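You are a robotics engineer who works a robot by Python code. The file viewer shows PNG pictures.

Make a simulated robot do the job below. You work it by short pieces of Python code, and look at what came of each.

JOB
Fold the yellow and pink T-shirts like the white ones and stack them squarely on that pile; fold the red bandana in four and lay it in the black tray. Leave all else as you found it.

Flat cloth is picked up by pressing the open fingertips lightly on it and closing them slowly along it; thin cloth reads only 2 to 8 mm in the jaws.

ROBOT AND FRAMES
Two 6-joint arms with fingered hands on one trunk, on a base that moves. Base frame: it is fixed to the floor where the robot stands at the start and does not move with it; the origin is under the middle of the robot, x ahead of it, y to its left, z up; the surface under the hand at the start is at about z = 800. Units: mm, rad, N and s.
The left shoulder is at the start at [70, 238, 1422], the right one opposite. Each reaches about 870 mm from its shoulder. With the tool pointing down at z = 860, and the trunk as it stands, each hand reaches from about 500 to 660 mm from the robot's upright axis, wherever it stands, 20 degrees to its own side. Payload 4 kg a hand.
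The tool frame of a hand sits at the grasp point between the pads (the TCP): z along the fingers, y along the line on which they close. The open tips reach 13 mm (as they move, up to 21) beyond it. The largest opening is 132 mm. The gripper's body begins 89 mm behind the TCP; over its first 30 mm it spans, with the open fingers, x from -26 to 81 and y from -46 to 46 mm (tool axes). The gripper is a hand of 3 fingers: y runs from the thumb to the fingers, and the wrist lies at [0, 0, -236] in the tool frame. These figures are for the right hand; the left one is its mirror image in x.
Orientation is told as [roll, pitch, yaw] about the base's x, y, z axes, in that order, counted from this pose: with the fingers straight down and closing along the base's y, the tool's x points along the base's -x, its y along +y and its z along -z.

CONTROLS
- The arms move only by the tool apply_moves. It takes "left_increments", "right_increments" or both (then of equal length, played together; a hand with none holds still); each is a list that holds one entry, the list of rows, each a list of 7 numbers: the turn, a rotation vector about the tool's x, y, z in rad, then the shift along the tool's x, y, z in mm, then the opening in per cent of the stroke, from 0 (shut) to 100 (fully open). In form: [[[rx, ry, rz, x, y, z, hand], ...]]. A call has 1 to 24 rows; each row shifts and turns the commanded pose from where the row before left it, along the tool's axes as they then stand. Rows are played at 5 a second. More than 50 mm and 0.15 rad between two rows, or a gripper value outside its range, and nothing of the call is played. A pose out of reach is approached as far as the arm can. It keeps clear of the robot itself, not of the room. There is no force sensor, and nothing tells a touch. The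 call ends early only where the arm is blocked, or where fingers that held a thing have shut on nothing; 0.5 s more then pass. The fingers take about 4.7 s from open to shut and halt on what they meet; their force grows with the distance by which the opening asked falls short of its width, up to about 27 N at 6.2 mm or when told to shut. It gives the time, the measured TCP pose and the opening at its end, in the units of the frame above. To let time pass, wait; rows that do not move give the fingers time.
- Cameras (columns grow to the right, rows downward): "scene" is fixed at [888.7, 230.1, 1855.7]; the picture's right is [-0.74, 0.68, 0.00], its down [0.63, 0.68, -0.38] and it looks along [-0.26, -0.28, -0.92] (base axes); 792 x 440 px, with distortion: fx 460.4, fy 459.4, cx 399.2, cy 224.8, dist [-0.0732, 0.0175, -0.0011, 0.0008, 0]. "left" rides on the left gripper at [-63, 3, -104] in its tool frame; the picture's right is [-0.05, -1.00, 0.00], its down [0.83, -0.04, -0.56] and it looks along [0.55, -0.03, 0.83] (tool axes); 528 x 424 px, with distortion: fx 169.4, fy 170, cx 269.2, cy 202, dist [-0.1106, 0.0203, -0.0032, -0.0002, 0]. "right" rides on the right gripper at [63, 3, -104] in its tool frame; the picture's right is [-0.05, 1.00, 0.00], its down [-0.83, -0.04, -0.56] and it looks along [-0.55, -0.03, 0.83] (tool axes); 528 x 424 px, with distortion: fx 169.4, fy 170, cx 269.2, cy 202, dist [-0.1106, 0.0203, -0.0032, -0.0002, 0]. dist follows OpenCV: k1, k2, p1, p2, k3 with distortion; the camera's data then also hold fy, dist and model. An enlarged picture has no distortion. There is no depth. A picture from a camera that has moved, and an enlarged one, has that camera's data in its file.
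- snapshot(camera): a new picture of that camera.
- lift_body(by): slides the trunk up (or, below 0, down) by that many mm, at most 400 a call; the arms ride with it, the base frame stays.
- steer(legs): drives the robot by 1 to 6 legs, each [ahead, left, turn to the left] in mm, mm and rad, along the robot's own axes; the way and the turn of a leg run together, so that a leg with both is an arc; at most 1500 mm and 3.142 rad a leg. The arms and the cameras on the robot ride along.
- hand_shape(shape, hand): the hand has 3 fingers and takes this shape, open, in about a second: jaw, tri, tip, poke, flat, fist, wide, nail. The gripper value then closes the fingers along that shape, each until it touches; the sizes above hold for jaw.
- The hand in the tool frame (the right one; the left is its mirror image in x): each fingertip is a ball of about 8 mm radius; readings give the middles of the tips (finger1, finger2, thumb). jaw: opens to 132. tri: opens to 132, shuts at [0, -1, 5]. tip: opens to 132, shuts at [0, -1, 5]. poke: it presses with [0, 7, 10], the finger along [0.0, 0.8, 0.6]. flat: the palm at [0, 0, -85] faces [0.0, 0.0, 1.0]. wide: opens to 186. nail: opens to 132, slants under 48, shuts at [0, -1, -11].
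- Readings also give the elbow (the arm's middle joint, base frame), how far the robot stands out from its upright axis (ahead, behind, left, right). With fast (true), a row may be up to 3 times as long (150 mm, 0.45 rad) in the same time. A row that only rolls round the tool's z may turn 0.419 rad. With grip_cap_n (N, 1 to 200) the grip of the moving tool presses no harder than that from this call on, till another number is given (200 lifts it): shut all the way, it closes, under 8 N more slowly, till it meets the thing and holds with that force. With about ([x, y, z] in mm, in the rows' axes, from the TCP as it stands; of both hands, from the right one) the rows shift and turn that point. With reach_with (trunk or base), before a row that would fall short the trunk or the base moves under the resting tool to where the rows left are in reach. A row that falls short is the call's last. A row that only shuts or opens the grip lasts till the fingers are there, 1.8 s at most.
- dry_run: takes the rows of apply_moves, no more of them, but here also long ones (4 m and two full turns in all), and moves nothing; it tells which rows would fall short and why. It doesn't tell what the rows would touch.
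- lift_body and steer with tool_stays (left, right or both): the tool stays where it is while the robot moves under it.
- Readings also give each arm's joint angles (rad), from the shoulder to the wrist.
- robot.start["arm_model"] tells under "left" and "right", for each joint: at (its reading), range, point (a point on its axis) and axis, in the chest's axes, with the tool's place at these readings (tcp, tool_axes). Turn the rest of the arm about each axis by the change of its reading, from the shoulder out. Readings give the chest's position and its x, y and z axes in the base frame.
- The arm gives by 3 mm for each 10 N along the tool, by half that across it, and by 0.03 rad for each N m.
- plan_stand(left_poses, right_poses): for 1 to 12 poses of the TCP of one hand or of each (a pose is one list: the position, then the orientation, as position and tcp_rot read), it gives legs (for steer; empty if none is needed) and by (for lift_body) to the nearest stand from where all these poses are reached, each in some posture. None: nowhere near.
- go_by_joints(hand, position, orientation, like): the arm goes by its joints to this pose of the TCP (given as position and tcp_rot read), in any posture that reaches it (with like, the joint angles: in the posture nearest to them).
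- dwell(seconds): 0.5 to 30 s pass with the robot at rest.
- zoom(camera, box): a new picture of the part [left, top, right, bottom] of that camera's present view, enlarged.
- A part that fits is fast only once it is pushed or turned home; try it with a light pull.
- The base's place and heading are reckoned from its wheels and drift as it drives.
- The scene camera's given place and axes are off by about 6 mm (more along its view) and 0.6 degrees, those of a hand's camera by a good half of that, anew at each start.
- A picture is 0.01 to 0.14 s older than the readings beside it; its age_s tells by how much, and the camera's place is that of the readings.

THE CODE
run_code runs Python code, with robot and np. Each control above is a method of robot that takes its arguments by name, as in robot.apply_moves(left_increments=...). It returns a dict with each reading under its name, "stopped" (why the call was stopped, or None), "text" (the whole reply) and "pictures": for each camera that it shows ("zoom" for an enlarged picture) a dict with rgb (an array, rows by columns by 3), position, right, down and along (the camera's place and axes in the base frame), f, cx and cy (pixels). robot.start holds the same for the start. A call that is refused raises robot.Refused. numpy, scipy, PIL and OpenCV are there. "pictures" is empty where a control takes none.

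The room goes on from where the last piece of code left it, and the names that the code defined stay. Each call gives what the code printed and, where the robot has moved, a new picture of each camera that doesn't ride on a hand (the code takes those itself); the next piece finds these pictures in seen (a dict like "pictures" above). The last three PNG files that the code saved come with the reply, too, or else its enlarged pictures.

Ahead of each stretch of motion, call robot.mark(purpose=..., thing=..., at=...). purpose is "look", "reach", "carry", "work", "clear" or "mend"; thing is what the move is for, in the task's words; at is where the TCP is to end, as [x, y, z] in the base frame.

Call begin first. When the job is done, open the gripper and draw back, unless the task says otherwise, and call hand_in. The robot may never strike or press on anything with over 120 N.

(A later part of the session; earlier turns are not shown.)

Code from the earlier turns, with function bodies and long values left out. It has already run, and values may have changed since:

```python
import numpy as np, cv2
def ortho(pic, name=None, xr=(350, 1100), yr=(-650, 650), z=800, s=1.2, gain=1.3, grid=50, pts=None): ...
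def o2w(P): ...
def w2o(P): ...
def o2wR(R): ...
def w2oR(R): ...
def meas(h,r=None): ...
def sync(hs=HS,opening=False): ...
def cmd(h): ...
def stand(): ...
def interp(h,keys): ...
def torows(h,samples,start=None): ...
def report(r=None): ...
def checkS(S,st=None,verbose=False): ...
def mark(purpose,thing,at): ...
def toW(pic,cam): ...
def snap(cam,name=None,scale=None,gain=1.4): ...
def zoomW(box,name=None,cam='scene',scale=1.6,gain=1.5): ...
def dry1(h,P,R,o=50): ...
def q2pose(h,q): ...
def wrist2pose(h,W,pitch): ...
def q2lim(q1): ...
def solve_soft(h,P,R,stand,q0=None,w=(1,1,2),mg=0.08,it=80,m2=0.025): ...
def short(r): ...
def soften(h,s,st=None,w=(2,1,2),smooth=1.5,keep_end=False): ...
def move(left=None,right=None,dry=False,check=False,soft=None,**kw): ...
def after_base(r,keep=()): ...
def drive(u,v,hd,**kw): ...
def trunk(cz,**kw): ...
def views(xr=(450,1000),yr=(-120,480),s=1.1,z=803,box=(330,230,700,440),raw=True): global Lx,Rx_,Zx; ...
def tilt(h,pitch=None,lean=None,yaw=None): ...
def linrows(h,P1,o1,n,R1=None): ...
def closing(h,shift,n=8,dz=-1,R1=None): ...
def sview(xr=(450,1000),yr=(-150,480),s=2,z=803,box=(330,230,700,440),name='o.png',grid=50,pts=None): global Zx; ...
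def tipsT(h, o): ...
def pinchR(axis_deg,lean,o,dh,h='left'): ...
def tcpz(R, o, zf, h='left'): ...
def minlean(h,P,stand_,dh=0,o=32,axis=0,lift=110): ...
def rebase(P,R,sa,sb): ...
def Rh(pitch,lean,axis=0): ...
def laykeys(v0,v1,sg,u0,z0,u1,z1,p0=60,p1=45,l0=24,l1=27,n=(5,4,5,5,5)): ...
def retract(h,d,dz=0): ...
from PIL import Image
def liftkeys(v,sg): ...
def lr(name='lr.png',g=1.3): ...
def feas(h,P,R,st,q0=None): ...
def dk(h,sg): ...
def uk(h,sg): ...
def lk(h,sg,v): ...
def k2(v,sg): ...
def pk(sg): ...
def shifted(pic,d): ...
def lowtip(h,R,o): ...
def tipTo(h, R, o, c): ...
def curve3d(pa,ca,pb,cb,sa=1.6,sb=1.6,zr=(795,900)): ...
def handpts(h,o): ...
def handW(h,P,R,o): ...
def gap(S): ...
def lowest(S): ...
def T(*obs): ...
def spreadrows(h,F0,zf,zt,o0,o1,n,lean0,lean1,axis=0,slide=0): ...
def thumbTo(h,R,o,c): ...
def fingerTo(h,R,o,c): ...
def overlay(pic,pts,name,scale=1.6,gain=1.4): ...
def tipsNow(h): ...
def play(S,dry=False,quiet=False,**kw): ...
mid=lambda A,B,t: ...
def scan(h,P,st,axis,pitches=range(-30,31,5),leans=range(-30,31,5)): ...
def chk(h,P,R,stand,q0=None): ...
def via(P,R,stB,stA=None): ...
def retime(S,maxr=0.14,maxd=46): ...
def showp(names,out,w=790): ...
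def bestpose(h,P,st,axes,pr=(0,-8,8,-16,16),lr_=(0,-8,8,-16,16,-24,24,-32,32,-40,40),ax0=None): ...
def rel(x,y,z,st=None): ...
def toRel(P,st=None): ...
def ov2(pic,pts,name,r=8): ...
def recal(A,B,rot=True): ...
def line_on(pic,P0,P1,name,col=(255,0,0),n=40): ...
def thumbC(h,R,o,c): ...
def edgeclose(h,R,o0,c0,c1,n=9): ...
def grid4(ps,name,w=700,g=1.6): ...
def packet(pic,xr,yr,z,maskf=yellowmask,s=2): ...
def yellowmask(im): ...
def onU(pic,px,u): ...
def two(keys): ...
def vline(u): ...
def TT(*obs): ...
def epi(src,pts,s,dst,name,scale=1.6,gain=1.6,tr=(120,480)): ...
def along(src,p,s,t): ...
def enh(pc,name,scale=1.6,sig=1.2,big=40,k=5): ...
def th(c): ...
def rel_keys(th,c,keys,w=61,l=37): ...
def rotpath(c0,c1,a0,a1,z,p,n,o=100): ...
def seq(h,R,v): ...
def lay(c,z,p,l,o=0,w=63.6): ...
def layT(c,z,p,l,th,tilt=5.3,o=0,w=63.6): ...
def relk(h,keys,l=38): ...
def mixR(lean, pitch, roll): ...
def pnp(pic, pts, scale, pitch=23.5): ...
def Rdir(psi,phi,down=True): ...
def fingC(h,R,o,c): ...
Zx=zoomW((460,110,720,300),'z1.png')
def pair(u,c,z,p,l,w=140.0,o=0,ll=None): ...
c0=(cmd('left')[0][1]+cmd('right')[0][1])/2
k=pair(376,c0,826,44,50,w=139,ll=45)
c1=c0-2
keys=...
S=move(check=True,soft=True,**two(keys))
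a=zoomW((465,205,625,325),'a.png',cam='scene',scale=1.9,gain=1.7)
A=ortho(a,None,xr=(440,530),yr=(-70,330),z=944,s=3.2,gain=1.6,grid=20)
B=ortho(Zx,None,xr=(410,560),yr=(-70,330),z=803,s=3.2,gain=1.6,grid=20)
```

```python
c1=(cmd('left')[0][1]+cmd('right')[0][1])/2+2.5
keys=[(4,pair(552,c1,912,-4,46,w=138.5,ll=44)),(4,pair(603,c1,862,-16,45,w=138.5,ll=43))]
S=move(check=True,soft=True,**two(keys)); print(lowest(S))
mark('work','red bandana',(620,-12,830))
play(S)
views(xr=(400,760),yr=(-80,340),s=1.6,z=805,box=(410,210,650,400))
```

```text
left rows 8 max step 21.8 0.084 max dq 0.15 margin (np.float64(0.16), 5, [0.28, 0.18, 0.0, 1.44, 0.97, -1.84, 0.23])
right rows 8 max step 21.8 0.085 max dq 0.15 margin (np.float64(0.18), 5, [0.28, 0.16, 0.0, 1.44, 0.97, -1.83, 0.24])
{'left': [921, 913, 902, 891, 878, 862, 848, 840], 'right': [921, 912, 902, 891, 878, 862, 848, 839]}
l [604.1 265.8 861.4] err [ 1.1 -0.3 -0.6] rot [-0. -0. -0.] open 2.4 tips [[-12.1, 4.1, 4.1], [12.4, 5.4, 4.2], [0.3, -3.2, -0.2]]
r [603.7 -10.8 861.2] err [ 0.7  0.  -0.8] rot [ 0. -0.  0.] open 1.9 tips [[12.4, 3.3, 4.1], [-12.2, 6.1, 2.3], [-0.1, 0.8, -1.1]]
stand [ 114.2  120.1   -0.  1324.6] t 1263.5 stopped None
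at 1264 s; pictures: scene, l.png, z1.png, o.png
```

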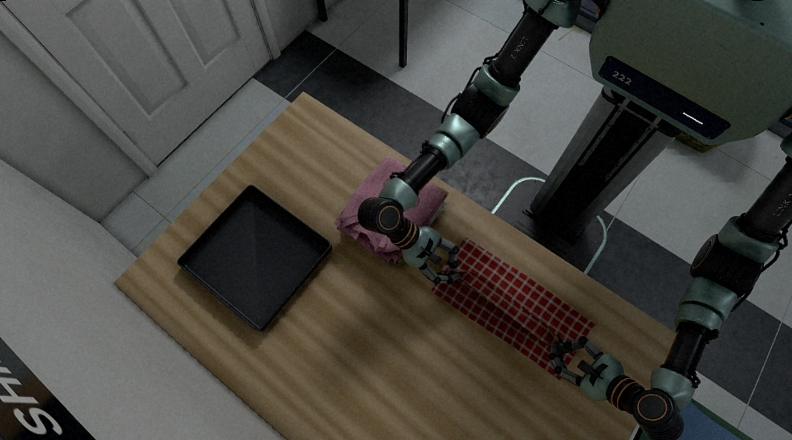

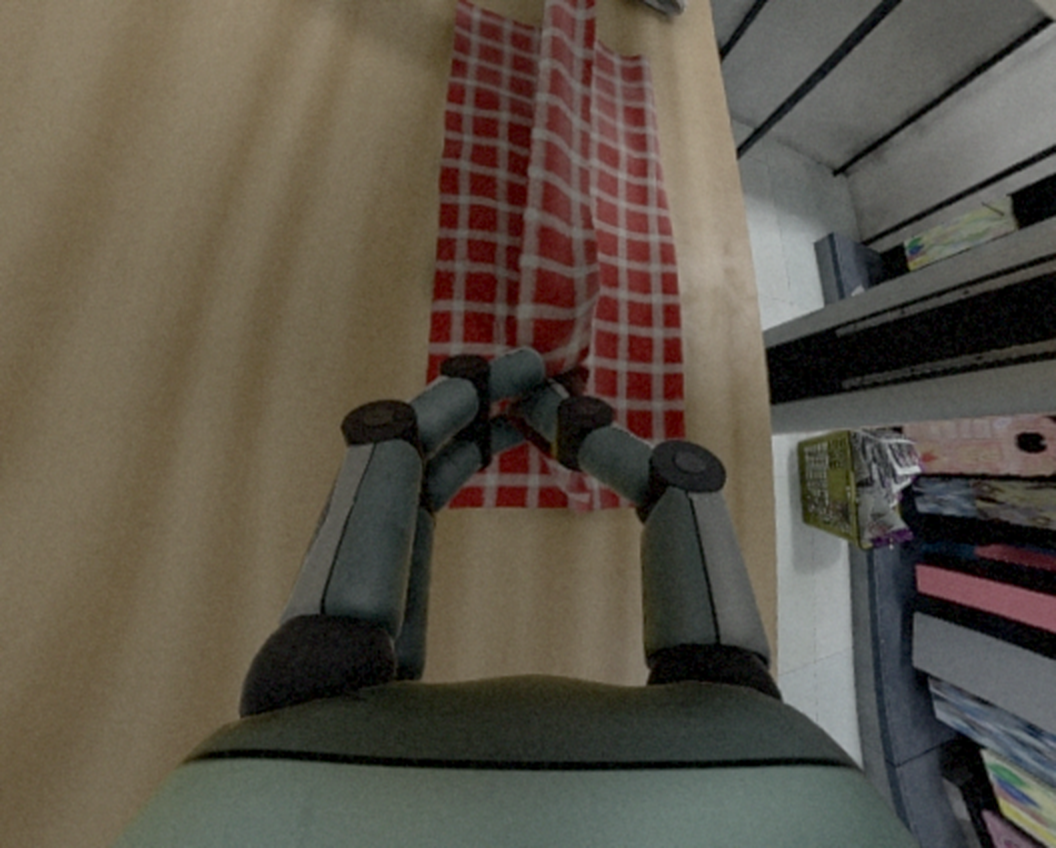

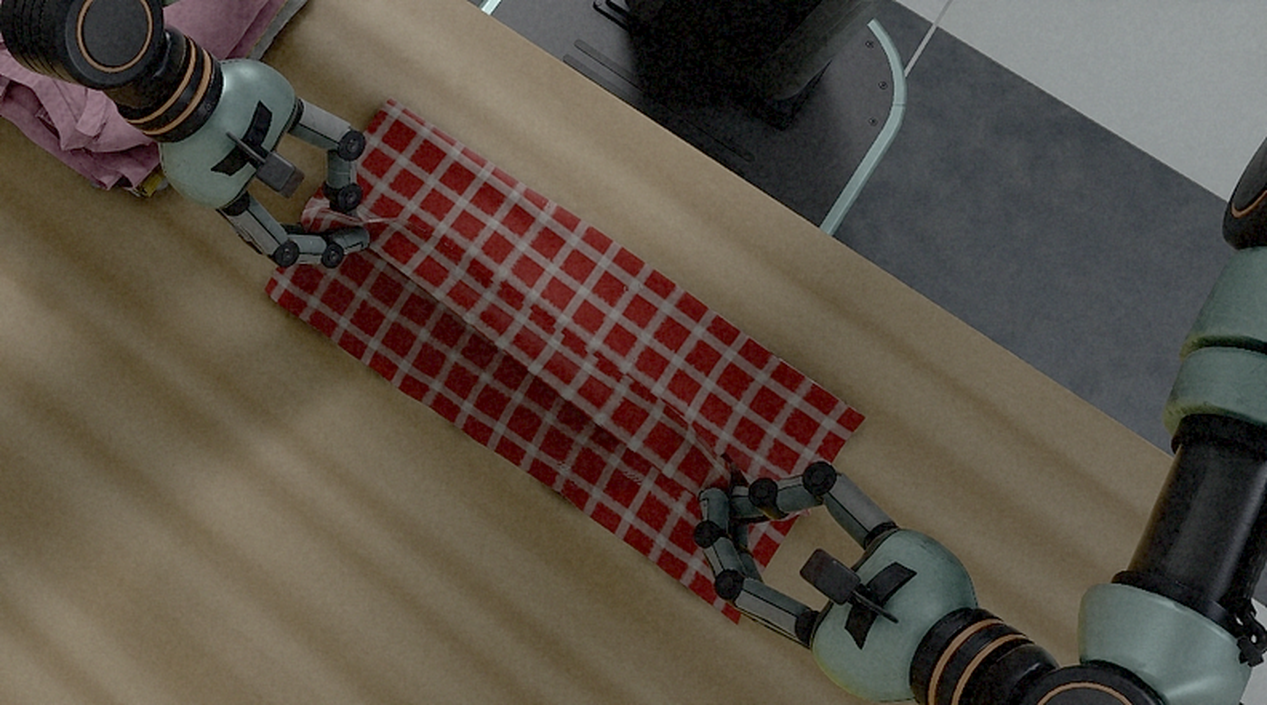

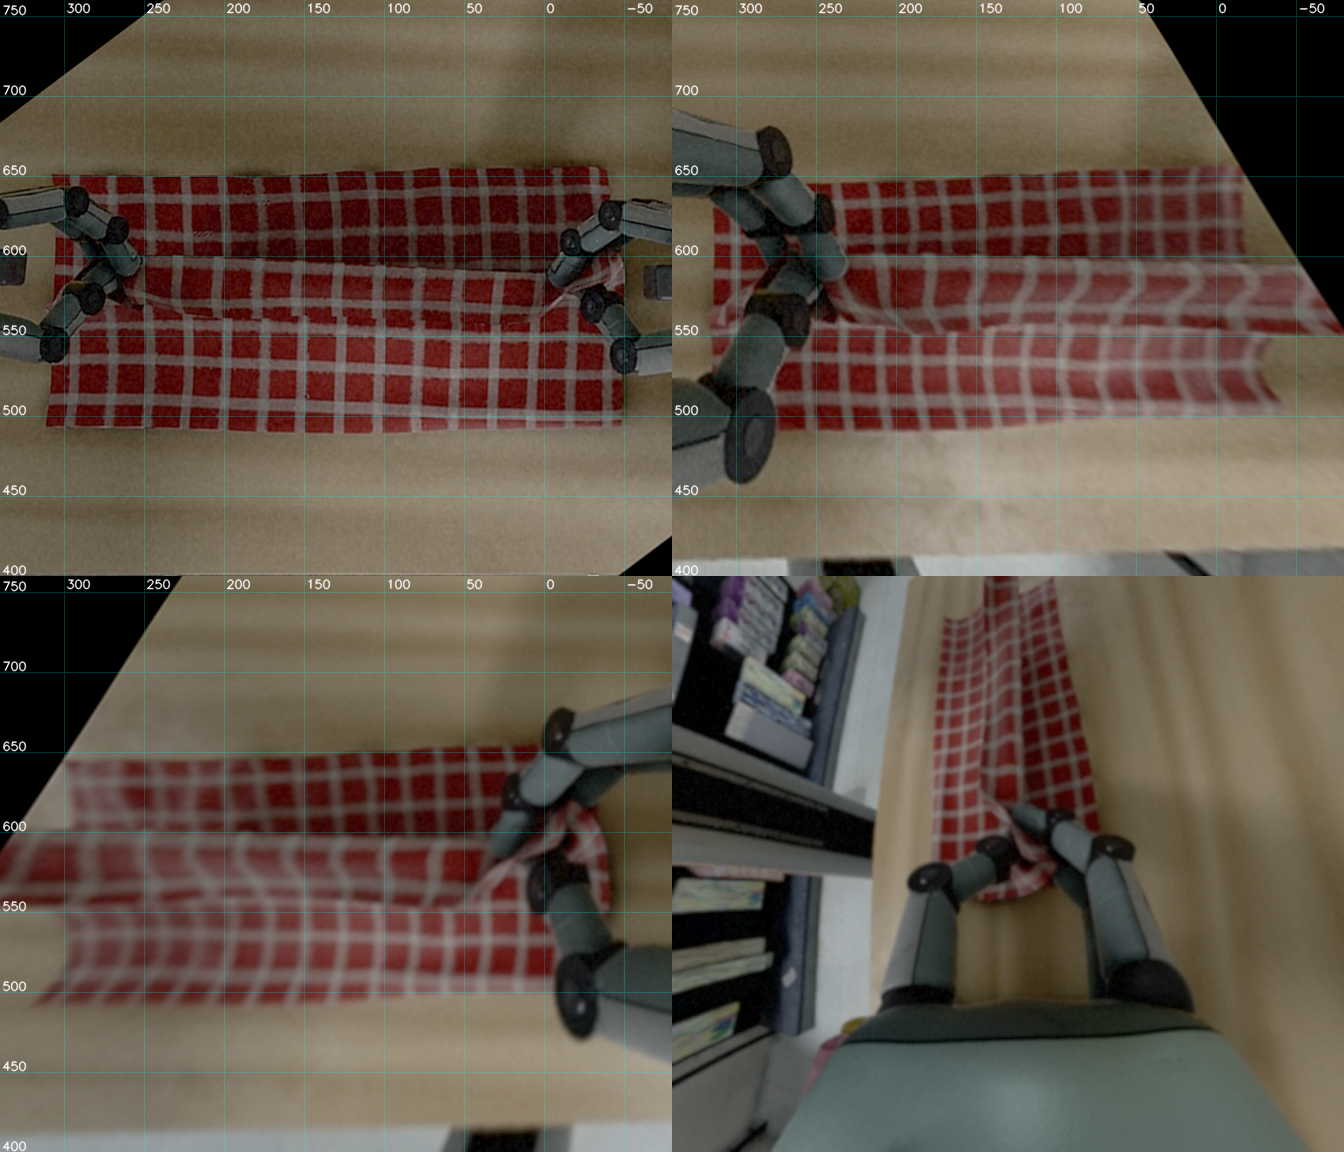

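```python
c1=(cmd('left')[0][1]+cmd('right')[0][1])/2
def pr(u,z,p,du=0):
    k=pair(u,c1,z,p,46,w=138.5,ll=44); k['left'][0][0]+=du; k['left'][0][2]+=du; return k
keys=[(3,pr(560,904,-6)),(4,pr(497,940,8)),(3,pr(466,926,14,-3))]
S=move(check=True,soft=True,**two(keys))
mark('mend','red bandana',(466,-12,926))
play(S)
views(xr=(400,760),yr=(-80,340),s=1.6,z=803,box=(410,190,650,400))
```

```text
left rows 10 max step 23.1 0.067 max dq 0.17 margin (np.float64(0.16), 0, [0.34, 0.17, 0.0, 1.33, 0.94, -1.84, 0.21])
right rows 10 max step 23.1 0.067 max dq 0.17 margin (np.float64(0.18), 0, [0.33, 0.14, 0.0, 1.33, 0.95, -1.83, 0.21])
l [464.  266.5 923.6] err [1.  0.4 0.6] rot [0. 0. 0.] open 2.4 tips [[-12.1, 4.1, 4.1], [12.4, 5.4, 4.2], [0.3, -3.2, -0.2]]
r [466.7 -11.  925.7] err [ 0.7 -0.1 -0.3] rot [ 0.01  0.   -0.  ] open 1.6 tips [[11.9, 3.6, 3.6], [-12.2, 6.1, 2.3], [-0.1, 0.8, -1.1]]
stand [ 114.2  120.1   -0.  1324.6] t 1265.9 stopped None
at 1267 s; pictures: scene, l.png, z1.png, o.png
```

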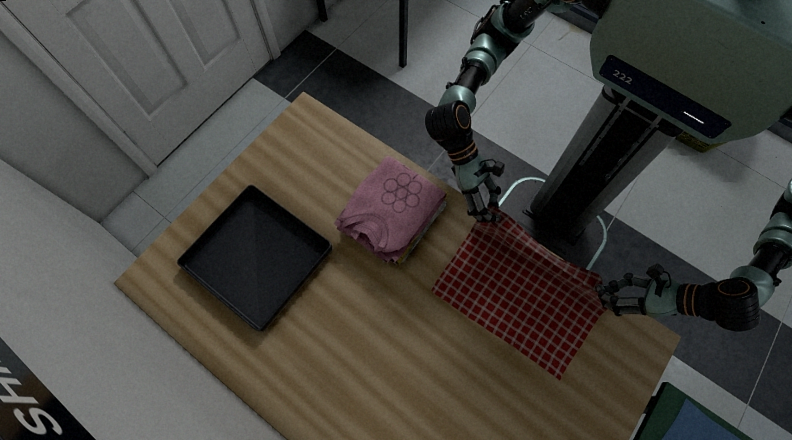

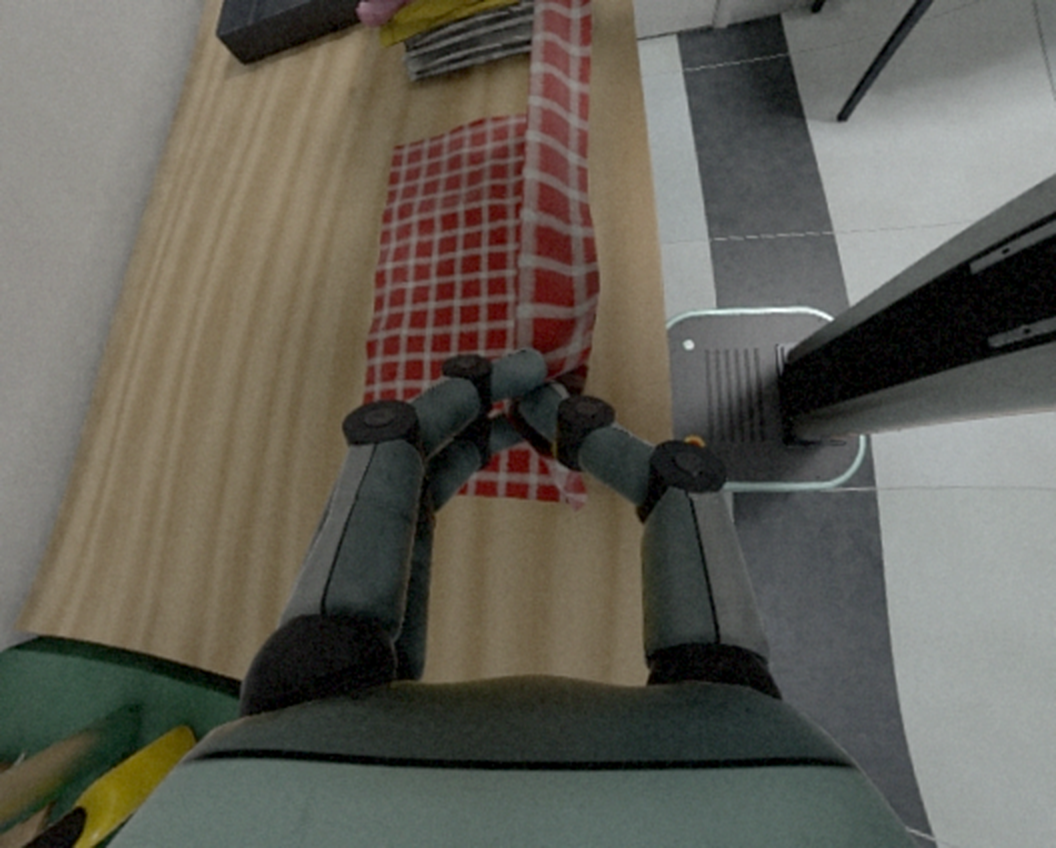

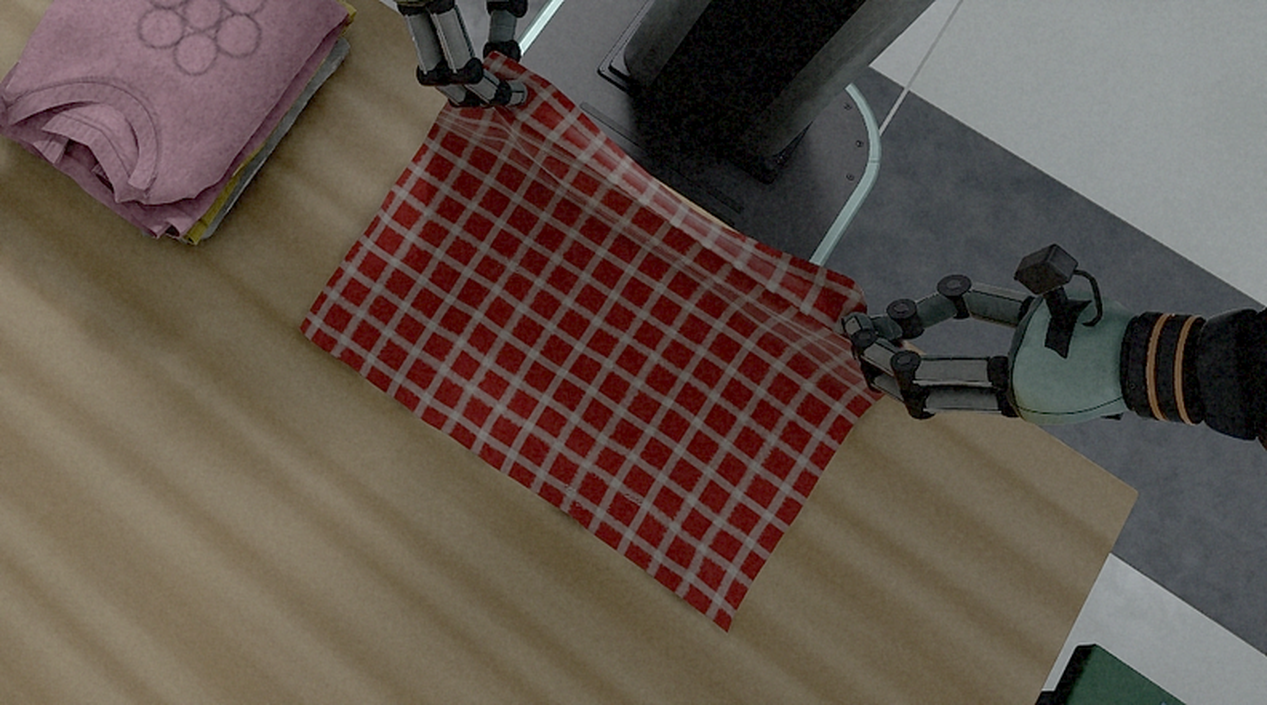

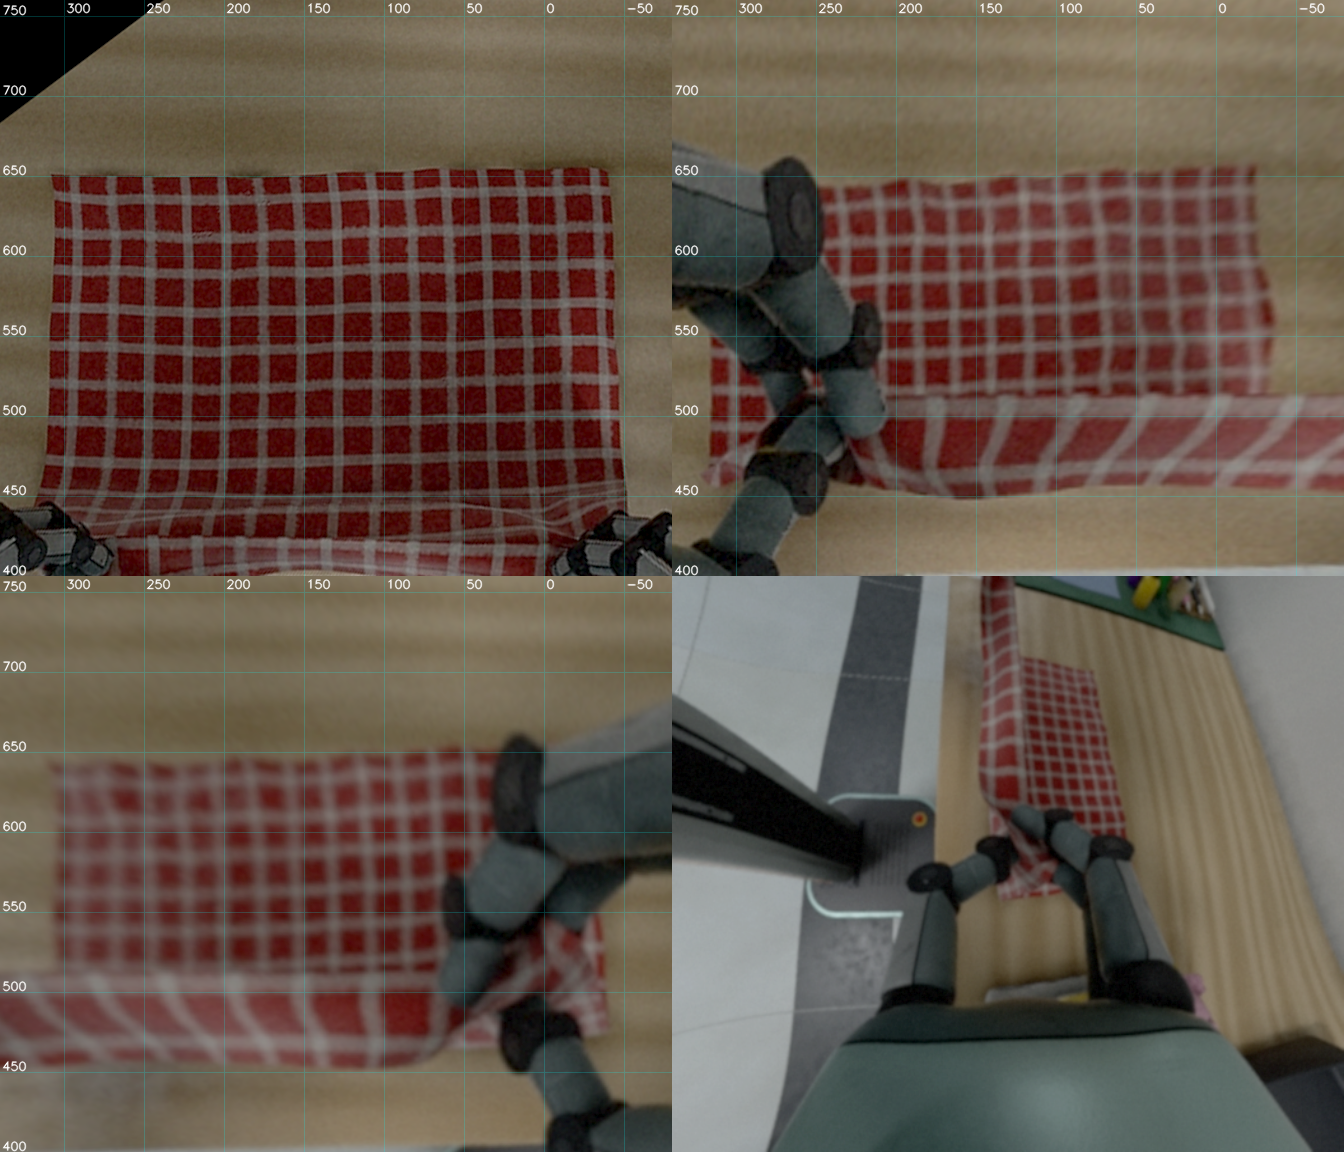

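```python
keys=[(1,pr(477,928,11,-3)),(4,pr(538,898,-4,-3)),(4,pr(589,849,-18,-3))]
S=move(check=True,soft=True,**two(keys)); print(lowest(S))
mark('work','red bandana',(603,-12,832))
play(S)
views(xr=(400,760),yr=(-80,340),s=1.6,z=805,box=(410,210,650,400))
```

```text
left rows 9 max step 21.6 0.074 max dq 0.16 margin (np.float64(0.18), 8, [0.36, 0.16, 0.0, 1.19, 0.93, -1.83, 0.17])
right rows 9 max step 21.6 0.074 max dq 0.16 margin (np.float64(0.19), 7, [0.32, 0.14, 0.0, 1.29, 0.96, -1.82, 0.2])
{'left': [907, 904, 895, 885, 874, 861, 846, 831, 823], 'right': [910, 907, 898, 888, 877, 864, 848, 834, 826]}
l [587.3 266.4 845.5] err [ 1.3  0.3 -0.5] rot [-0.  0. -0.] open 2.4 tips [[-12.1, 4.1, 4.1], [12.4, 5.4, 4.2], [0.3, -3.2, -0.2]]
r [590.5 -10.9 848.7] err [ 1.5 -0.  -0.3] rot [ 0. -0.  0.] open 1.6 tips [[11.9, 3.6, 3.6], [-12.4, 5.7, 3.8], [-0.1, 0.8, -1.1]]
stand [ 114.2  120.1   -0.  1324.6] t 1269.0 stopped None
at 1269 s; pictures: scene, l.png, z1.png, o.png
```

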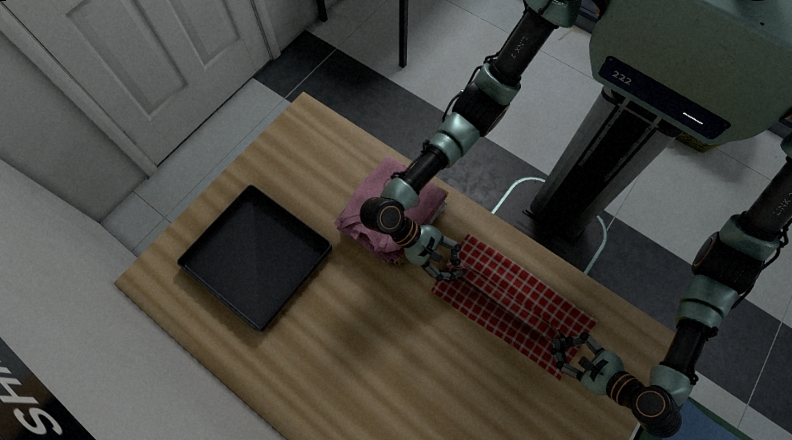

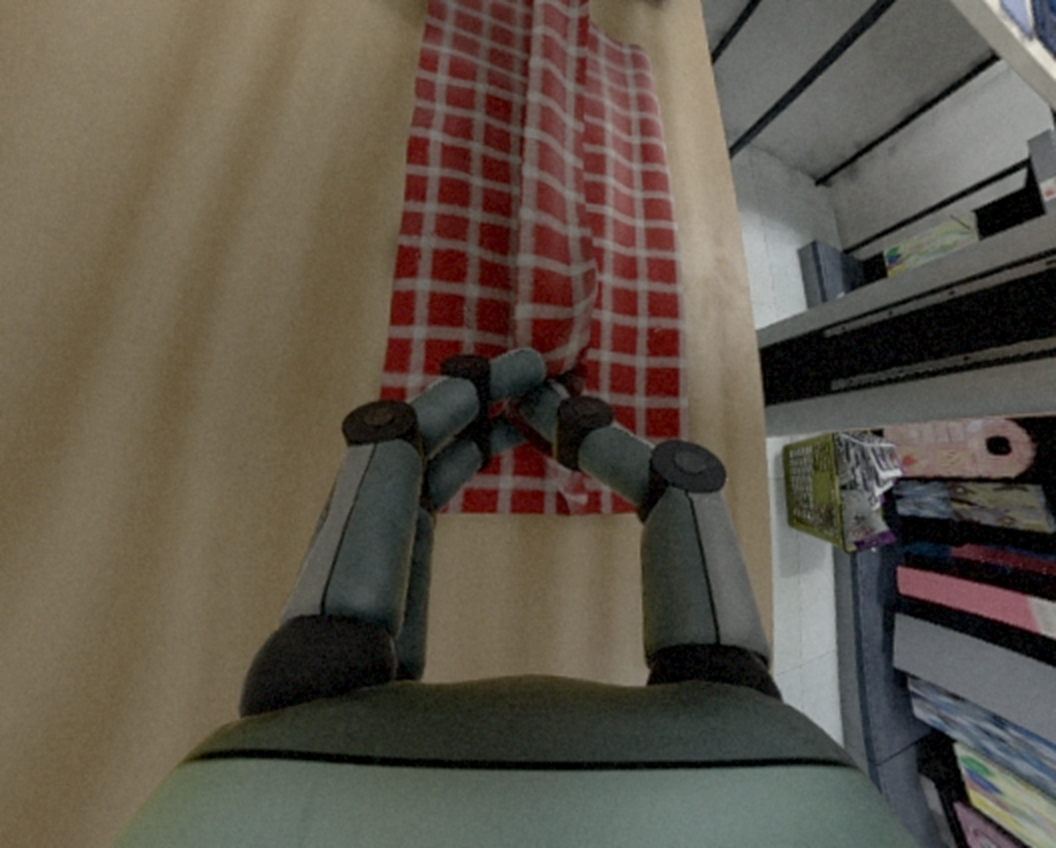

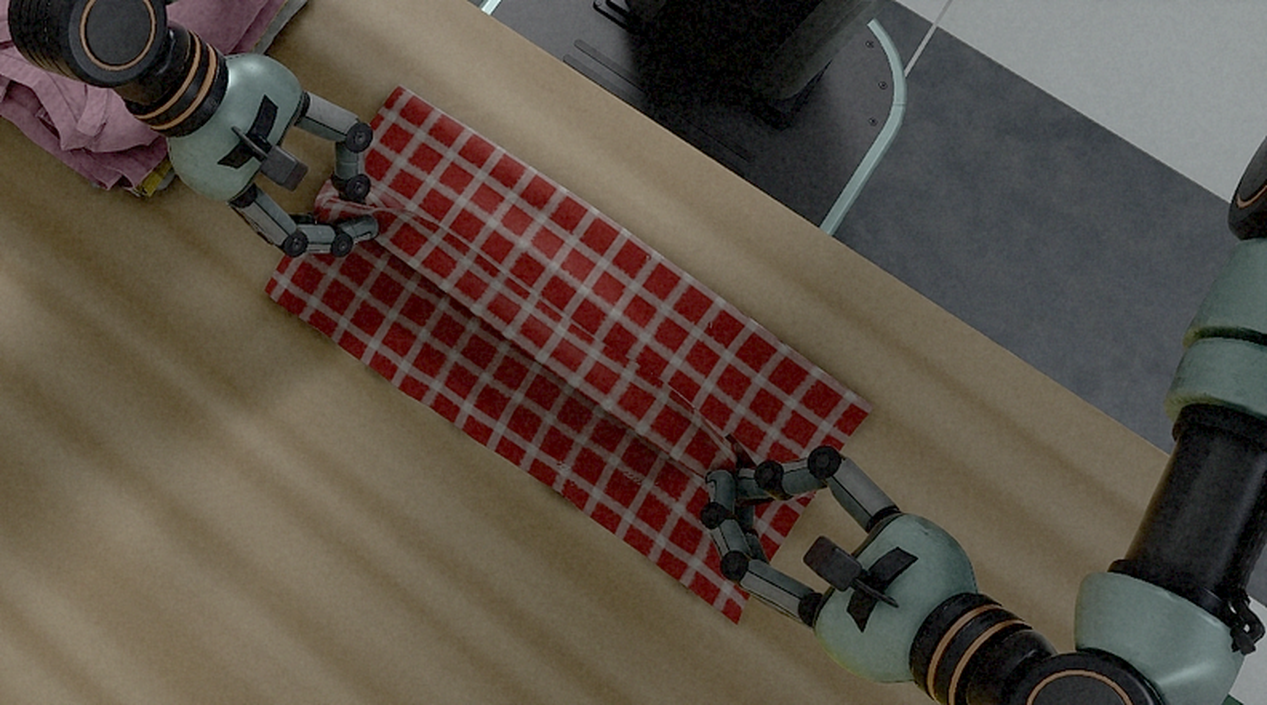

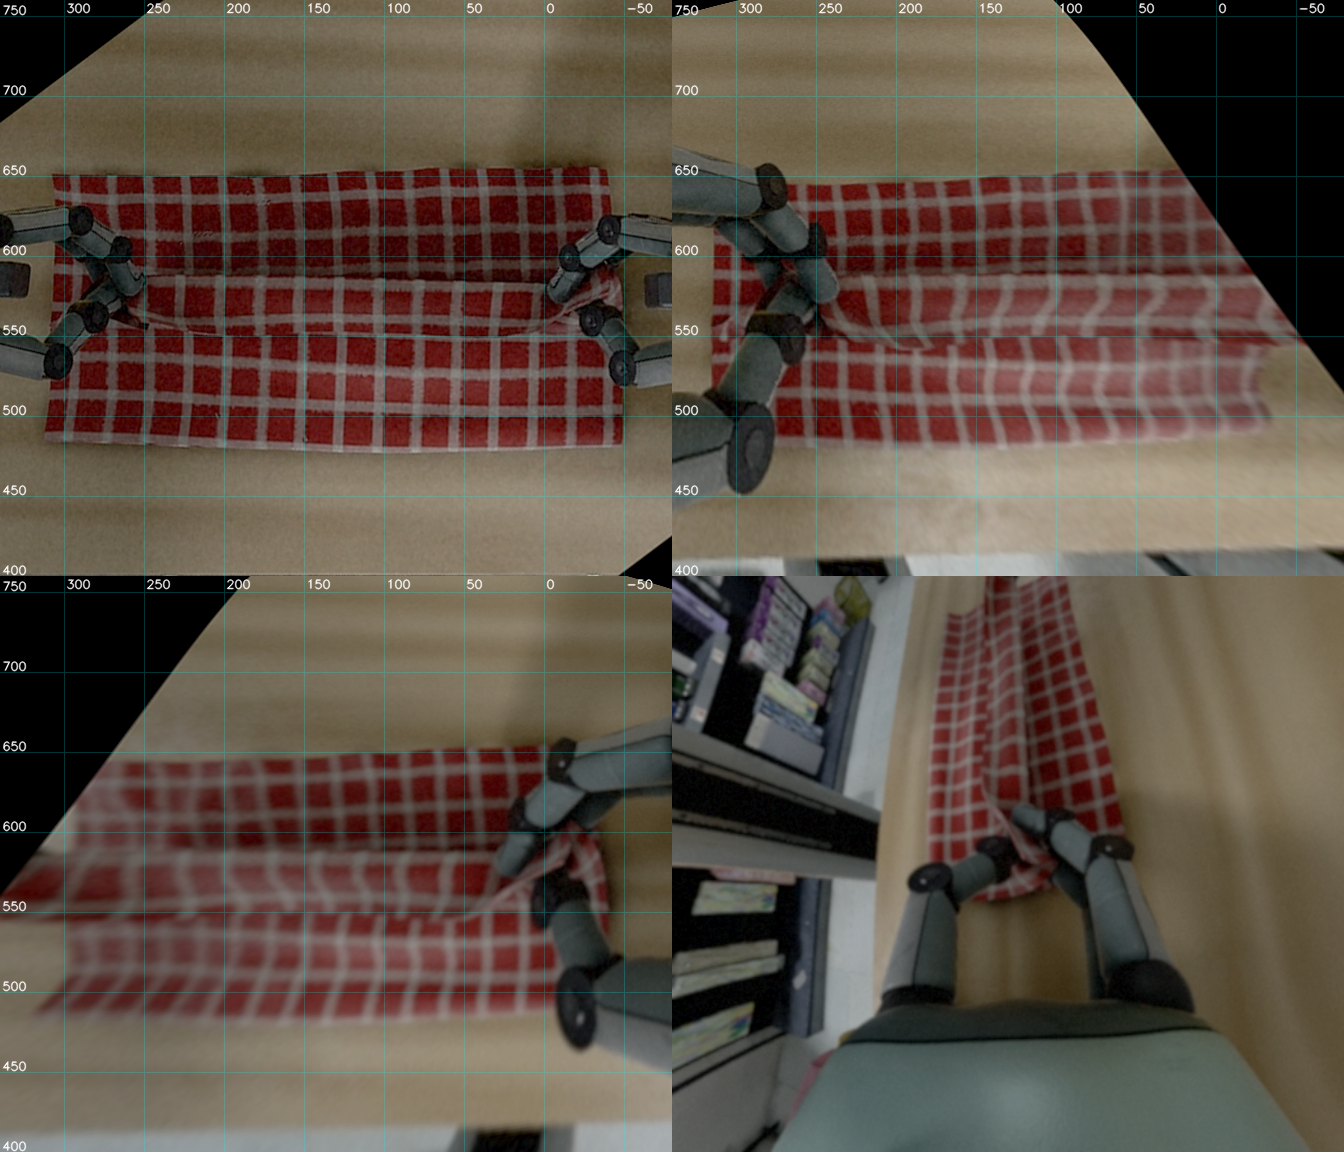

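```python
def thk(h,keys,l):
    s=1 if h=='left' else -1
    return [(n,thumbC(h,Rh(p,-s*l,0),o,(u,v,z)),Rh(p,-s*l,0),o/1.32) for n,u,v,z,p,o in keys]
k0=pr(608,833,-26,-1)
KL=[(3,)+k0['left']]+thk('left',[(6,604,262,824,-8,30)],44)
KR=[(3,)+k0['right']]+thk('right',[(6,605,-7,824,-8,30)],46)
S=move(left=KL,right=KR,check=True); print(lowest(S))
mark('clear','red bandana',KR[-1][1])
play(S)
views(xr=(450,720),yr=(-80,340),s=1.6,z=808,box=(410,210,650,400))
lr()
```

```text
left rows 9 max step 10.2 0.074 max dq 0.16 margin (np.float64(0.17), 1, [0.5, 0.14, 0.0, 0.94, 0.89, -1.84, 0.15])
right rows 9 max step 10.1 0.074 max dq 0.16 margin (np.float64(0.19), 1, [0.49, 0.12, 0.0, 0.93, 0.91, -1.82, 0.16])
{'left': [819, 813, 808, 806, 804, 802, 801, 801, 800], 'right': [821, 814, 809, 807, 804, 802, 801, 800, 800]}
l [629.1 265.  823.6] err [1.3 0.5 0.3] rot [ 0. -0. -0.] open 30.8 tips [[-12.0, 23.1, 5.5], [12.4, 22.4, 4.6], [0.1, -24.1, 3.7]]
r [629.8 -10.2 823.8] err [ 0.9 -0.6  0.6] rot [-0. -0.  0.] open 30.8 tips [[12.4, 23.4, 4.9], [-11.8, 22.8, 3.8], [0.4, -23.7, 4.2]]
stand [ 114.1  120.1   -0.  1324.6] t 1271.5 stopped None
at 1271 s; pictures: scene, z1.png, o.png, lr.png
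```

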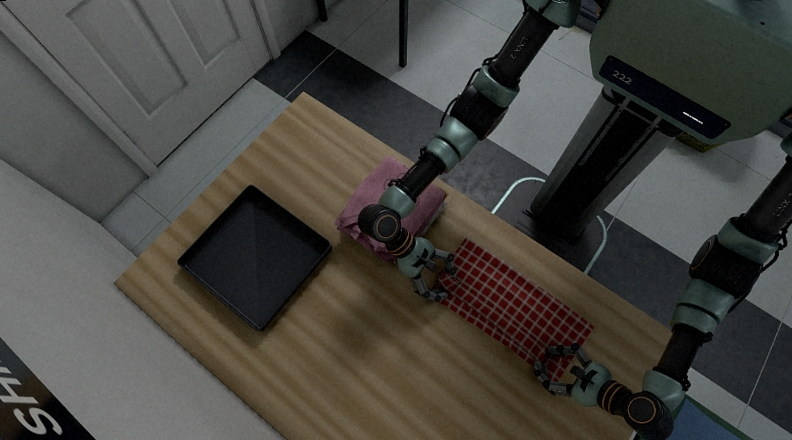

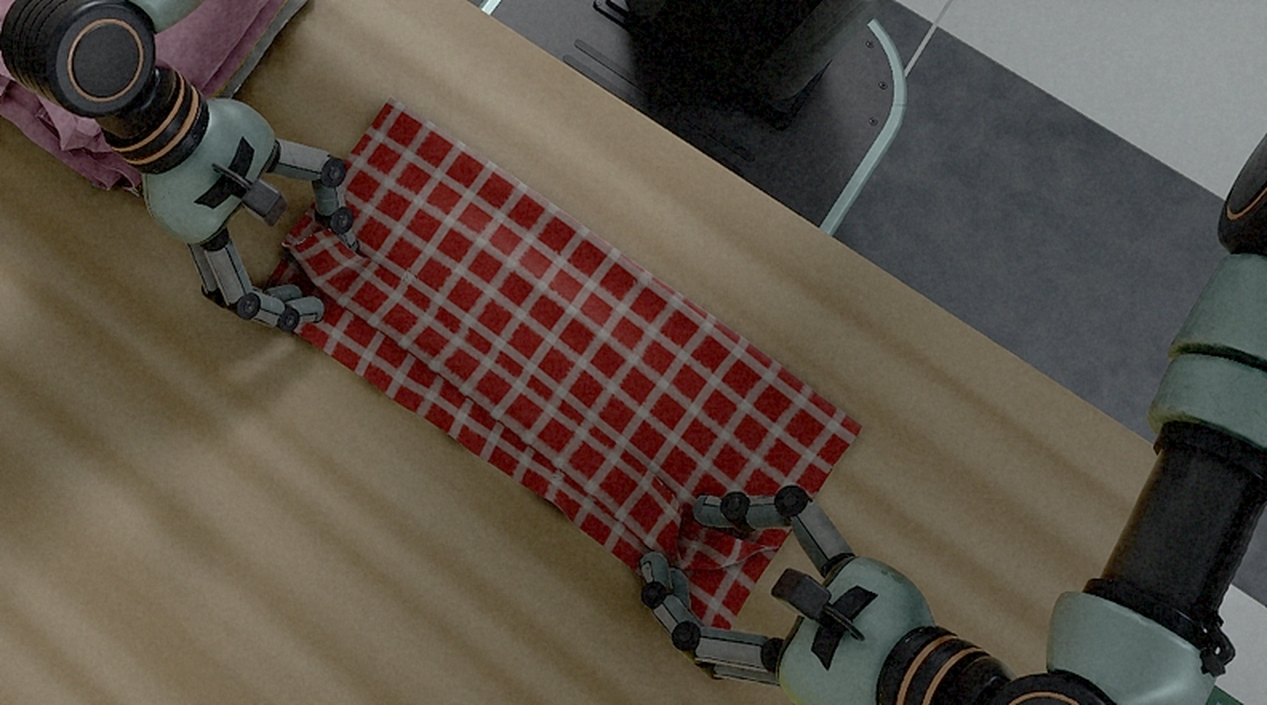

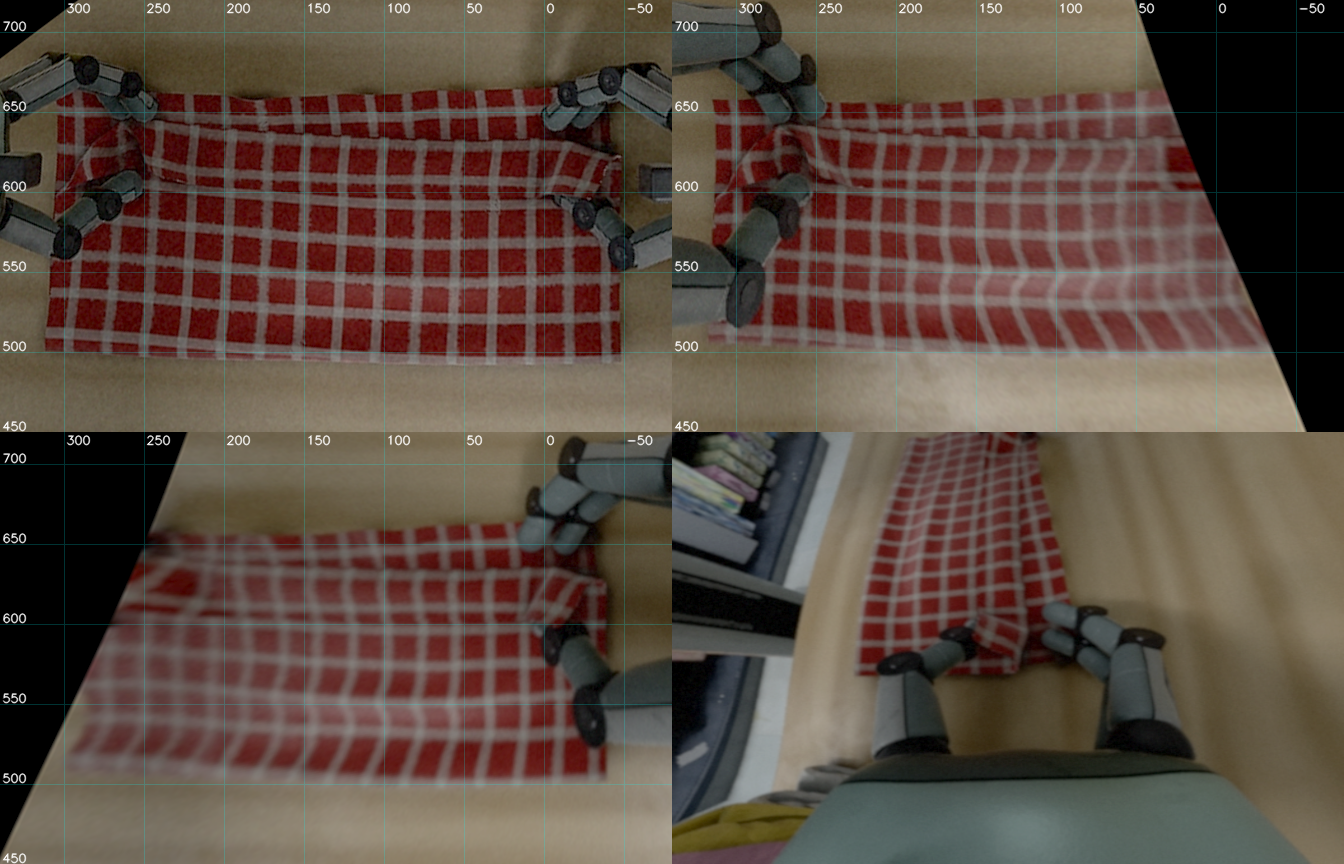

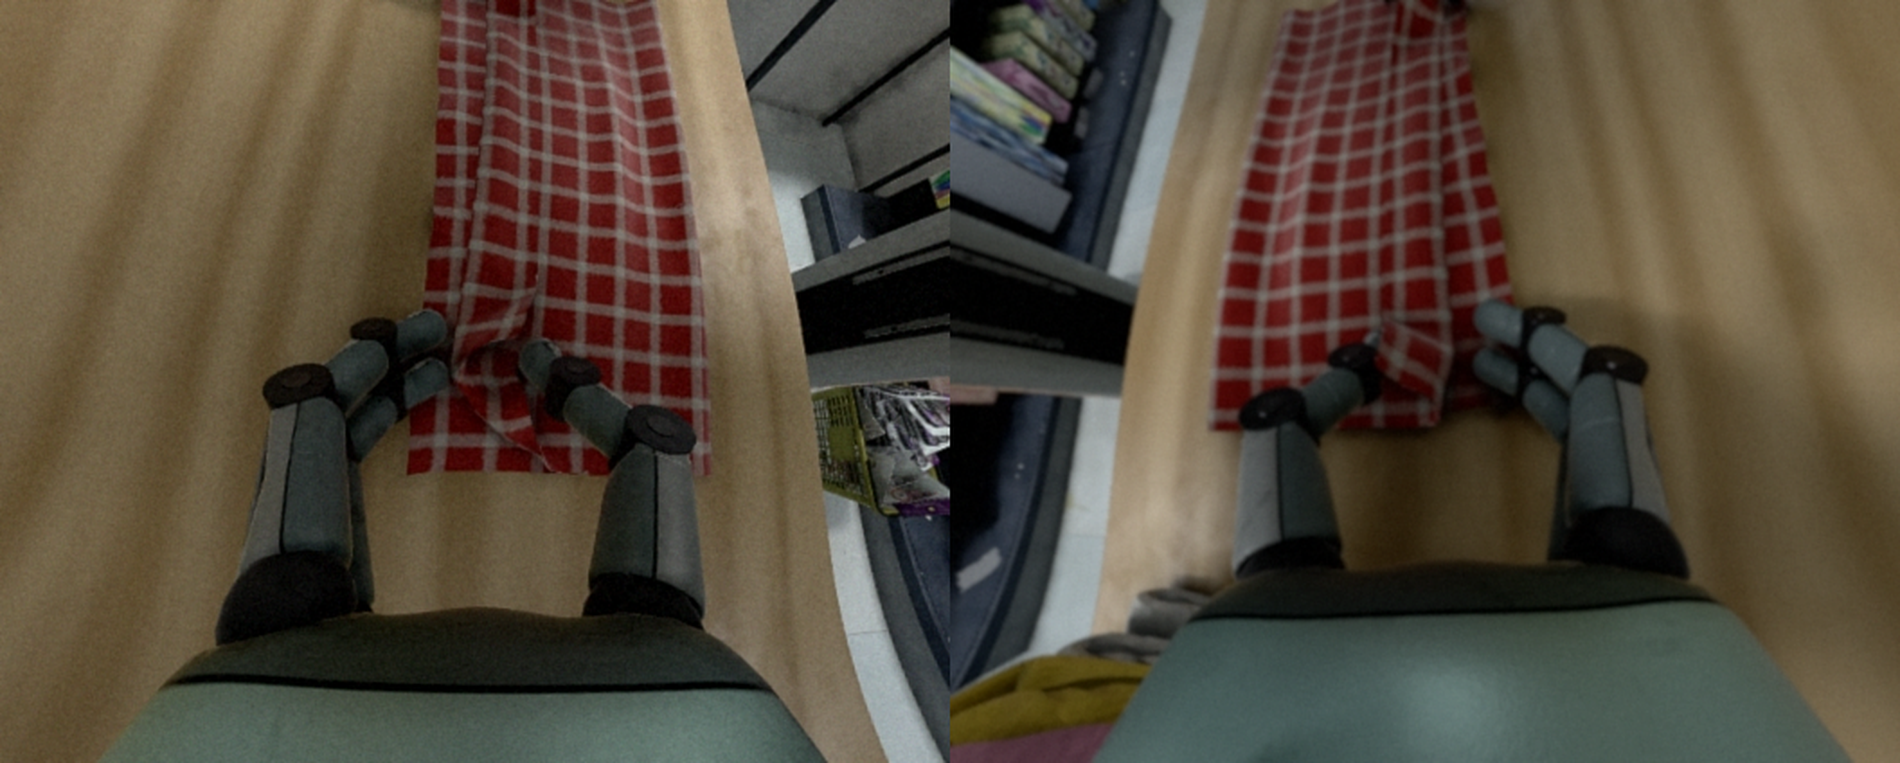

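```python
a=zoomW((205,130,345,275),'a.png',cam='left',scale=1.9,gain=1.7)
b=zoomW((190,130,330,260),'b.png',cam='right',scale=1.9,gain=1.7)
c=zoomW((430,260,580,385),'c.png',cam='scene',scale=1.9,gain=1.8)
print(tipsNow('left'),tipsNow('right'),np.round(a['position']),np.round(b['position']))
```

```text
[[652.58 252.53 824.82]
 [649.69 270.71 808.77]
 [604.86 262.5  824.14]] [[653.68   1.98 826.  ]
 [650.81 -15.64 809.62]
 [605.92  -6.95 824.48]] [649. 291. 940.] [649. -41. 941.]
at 1271 s; pictures: a.png, b.png, c.png
```

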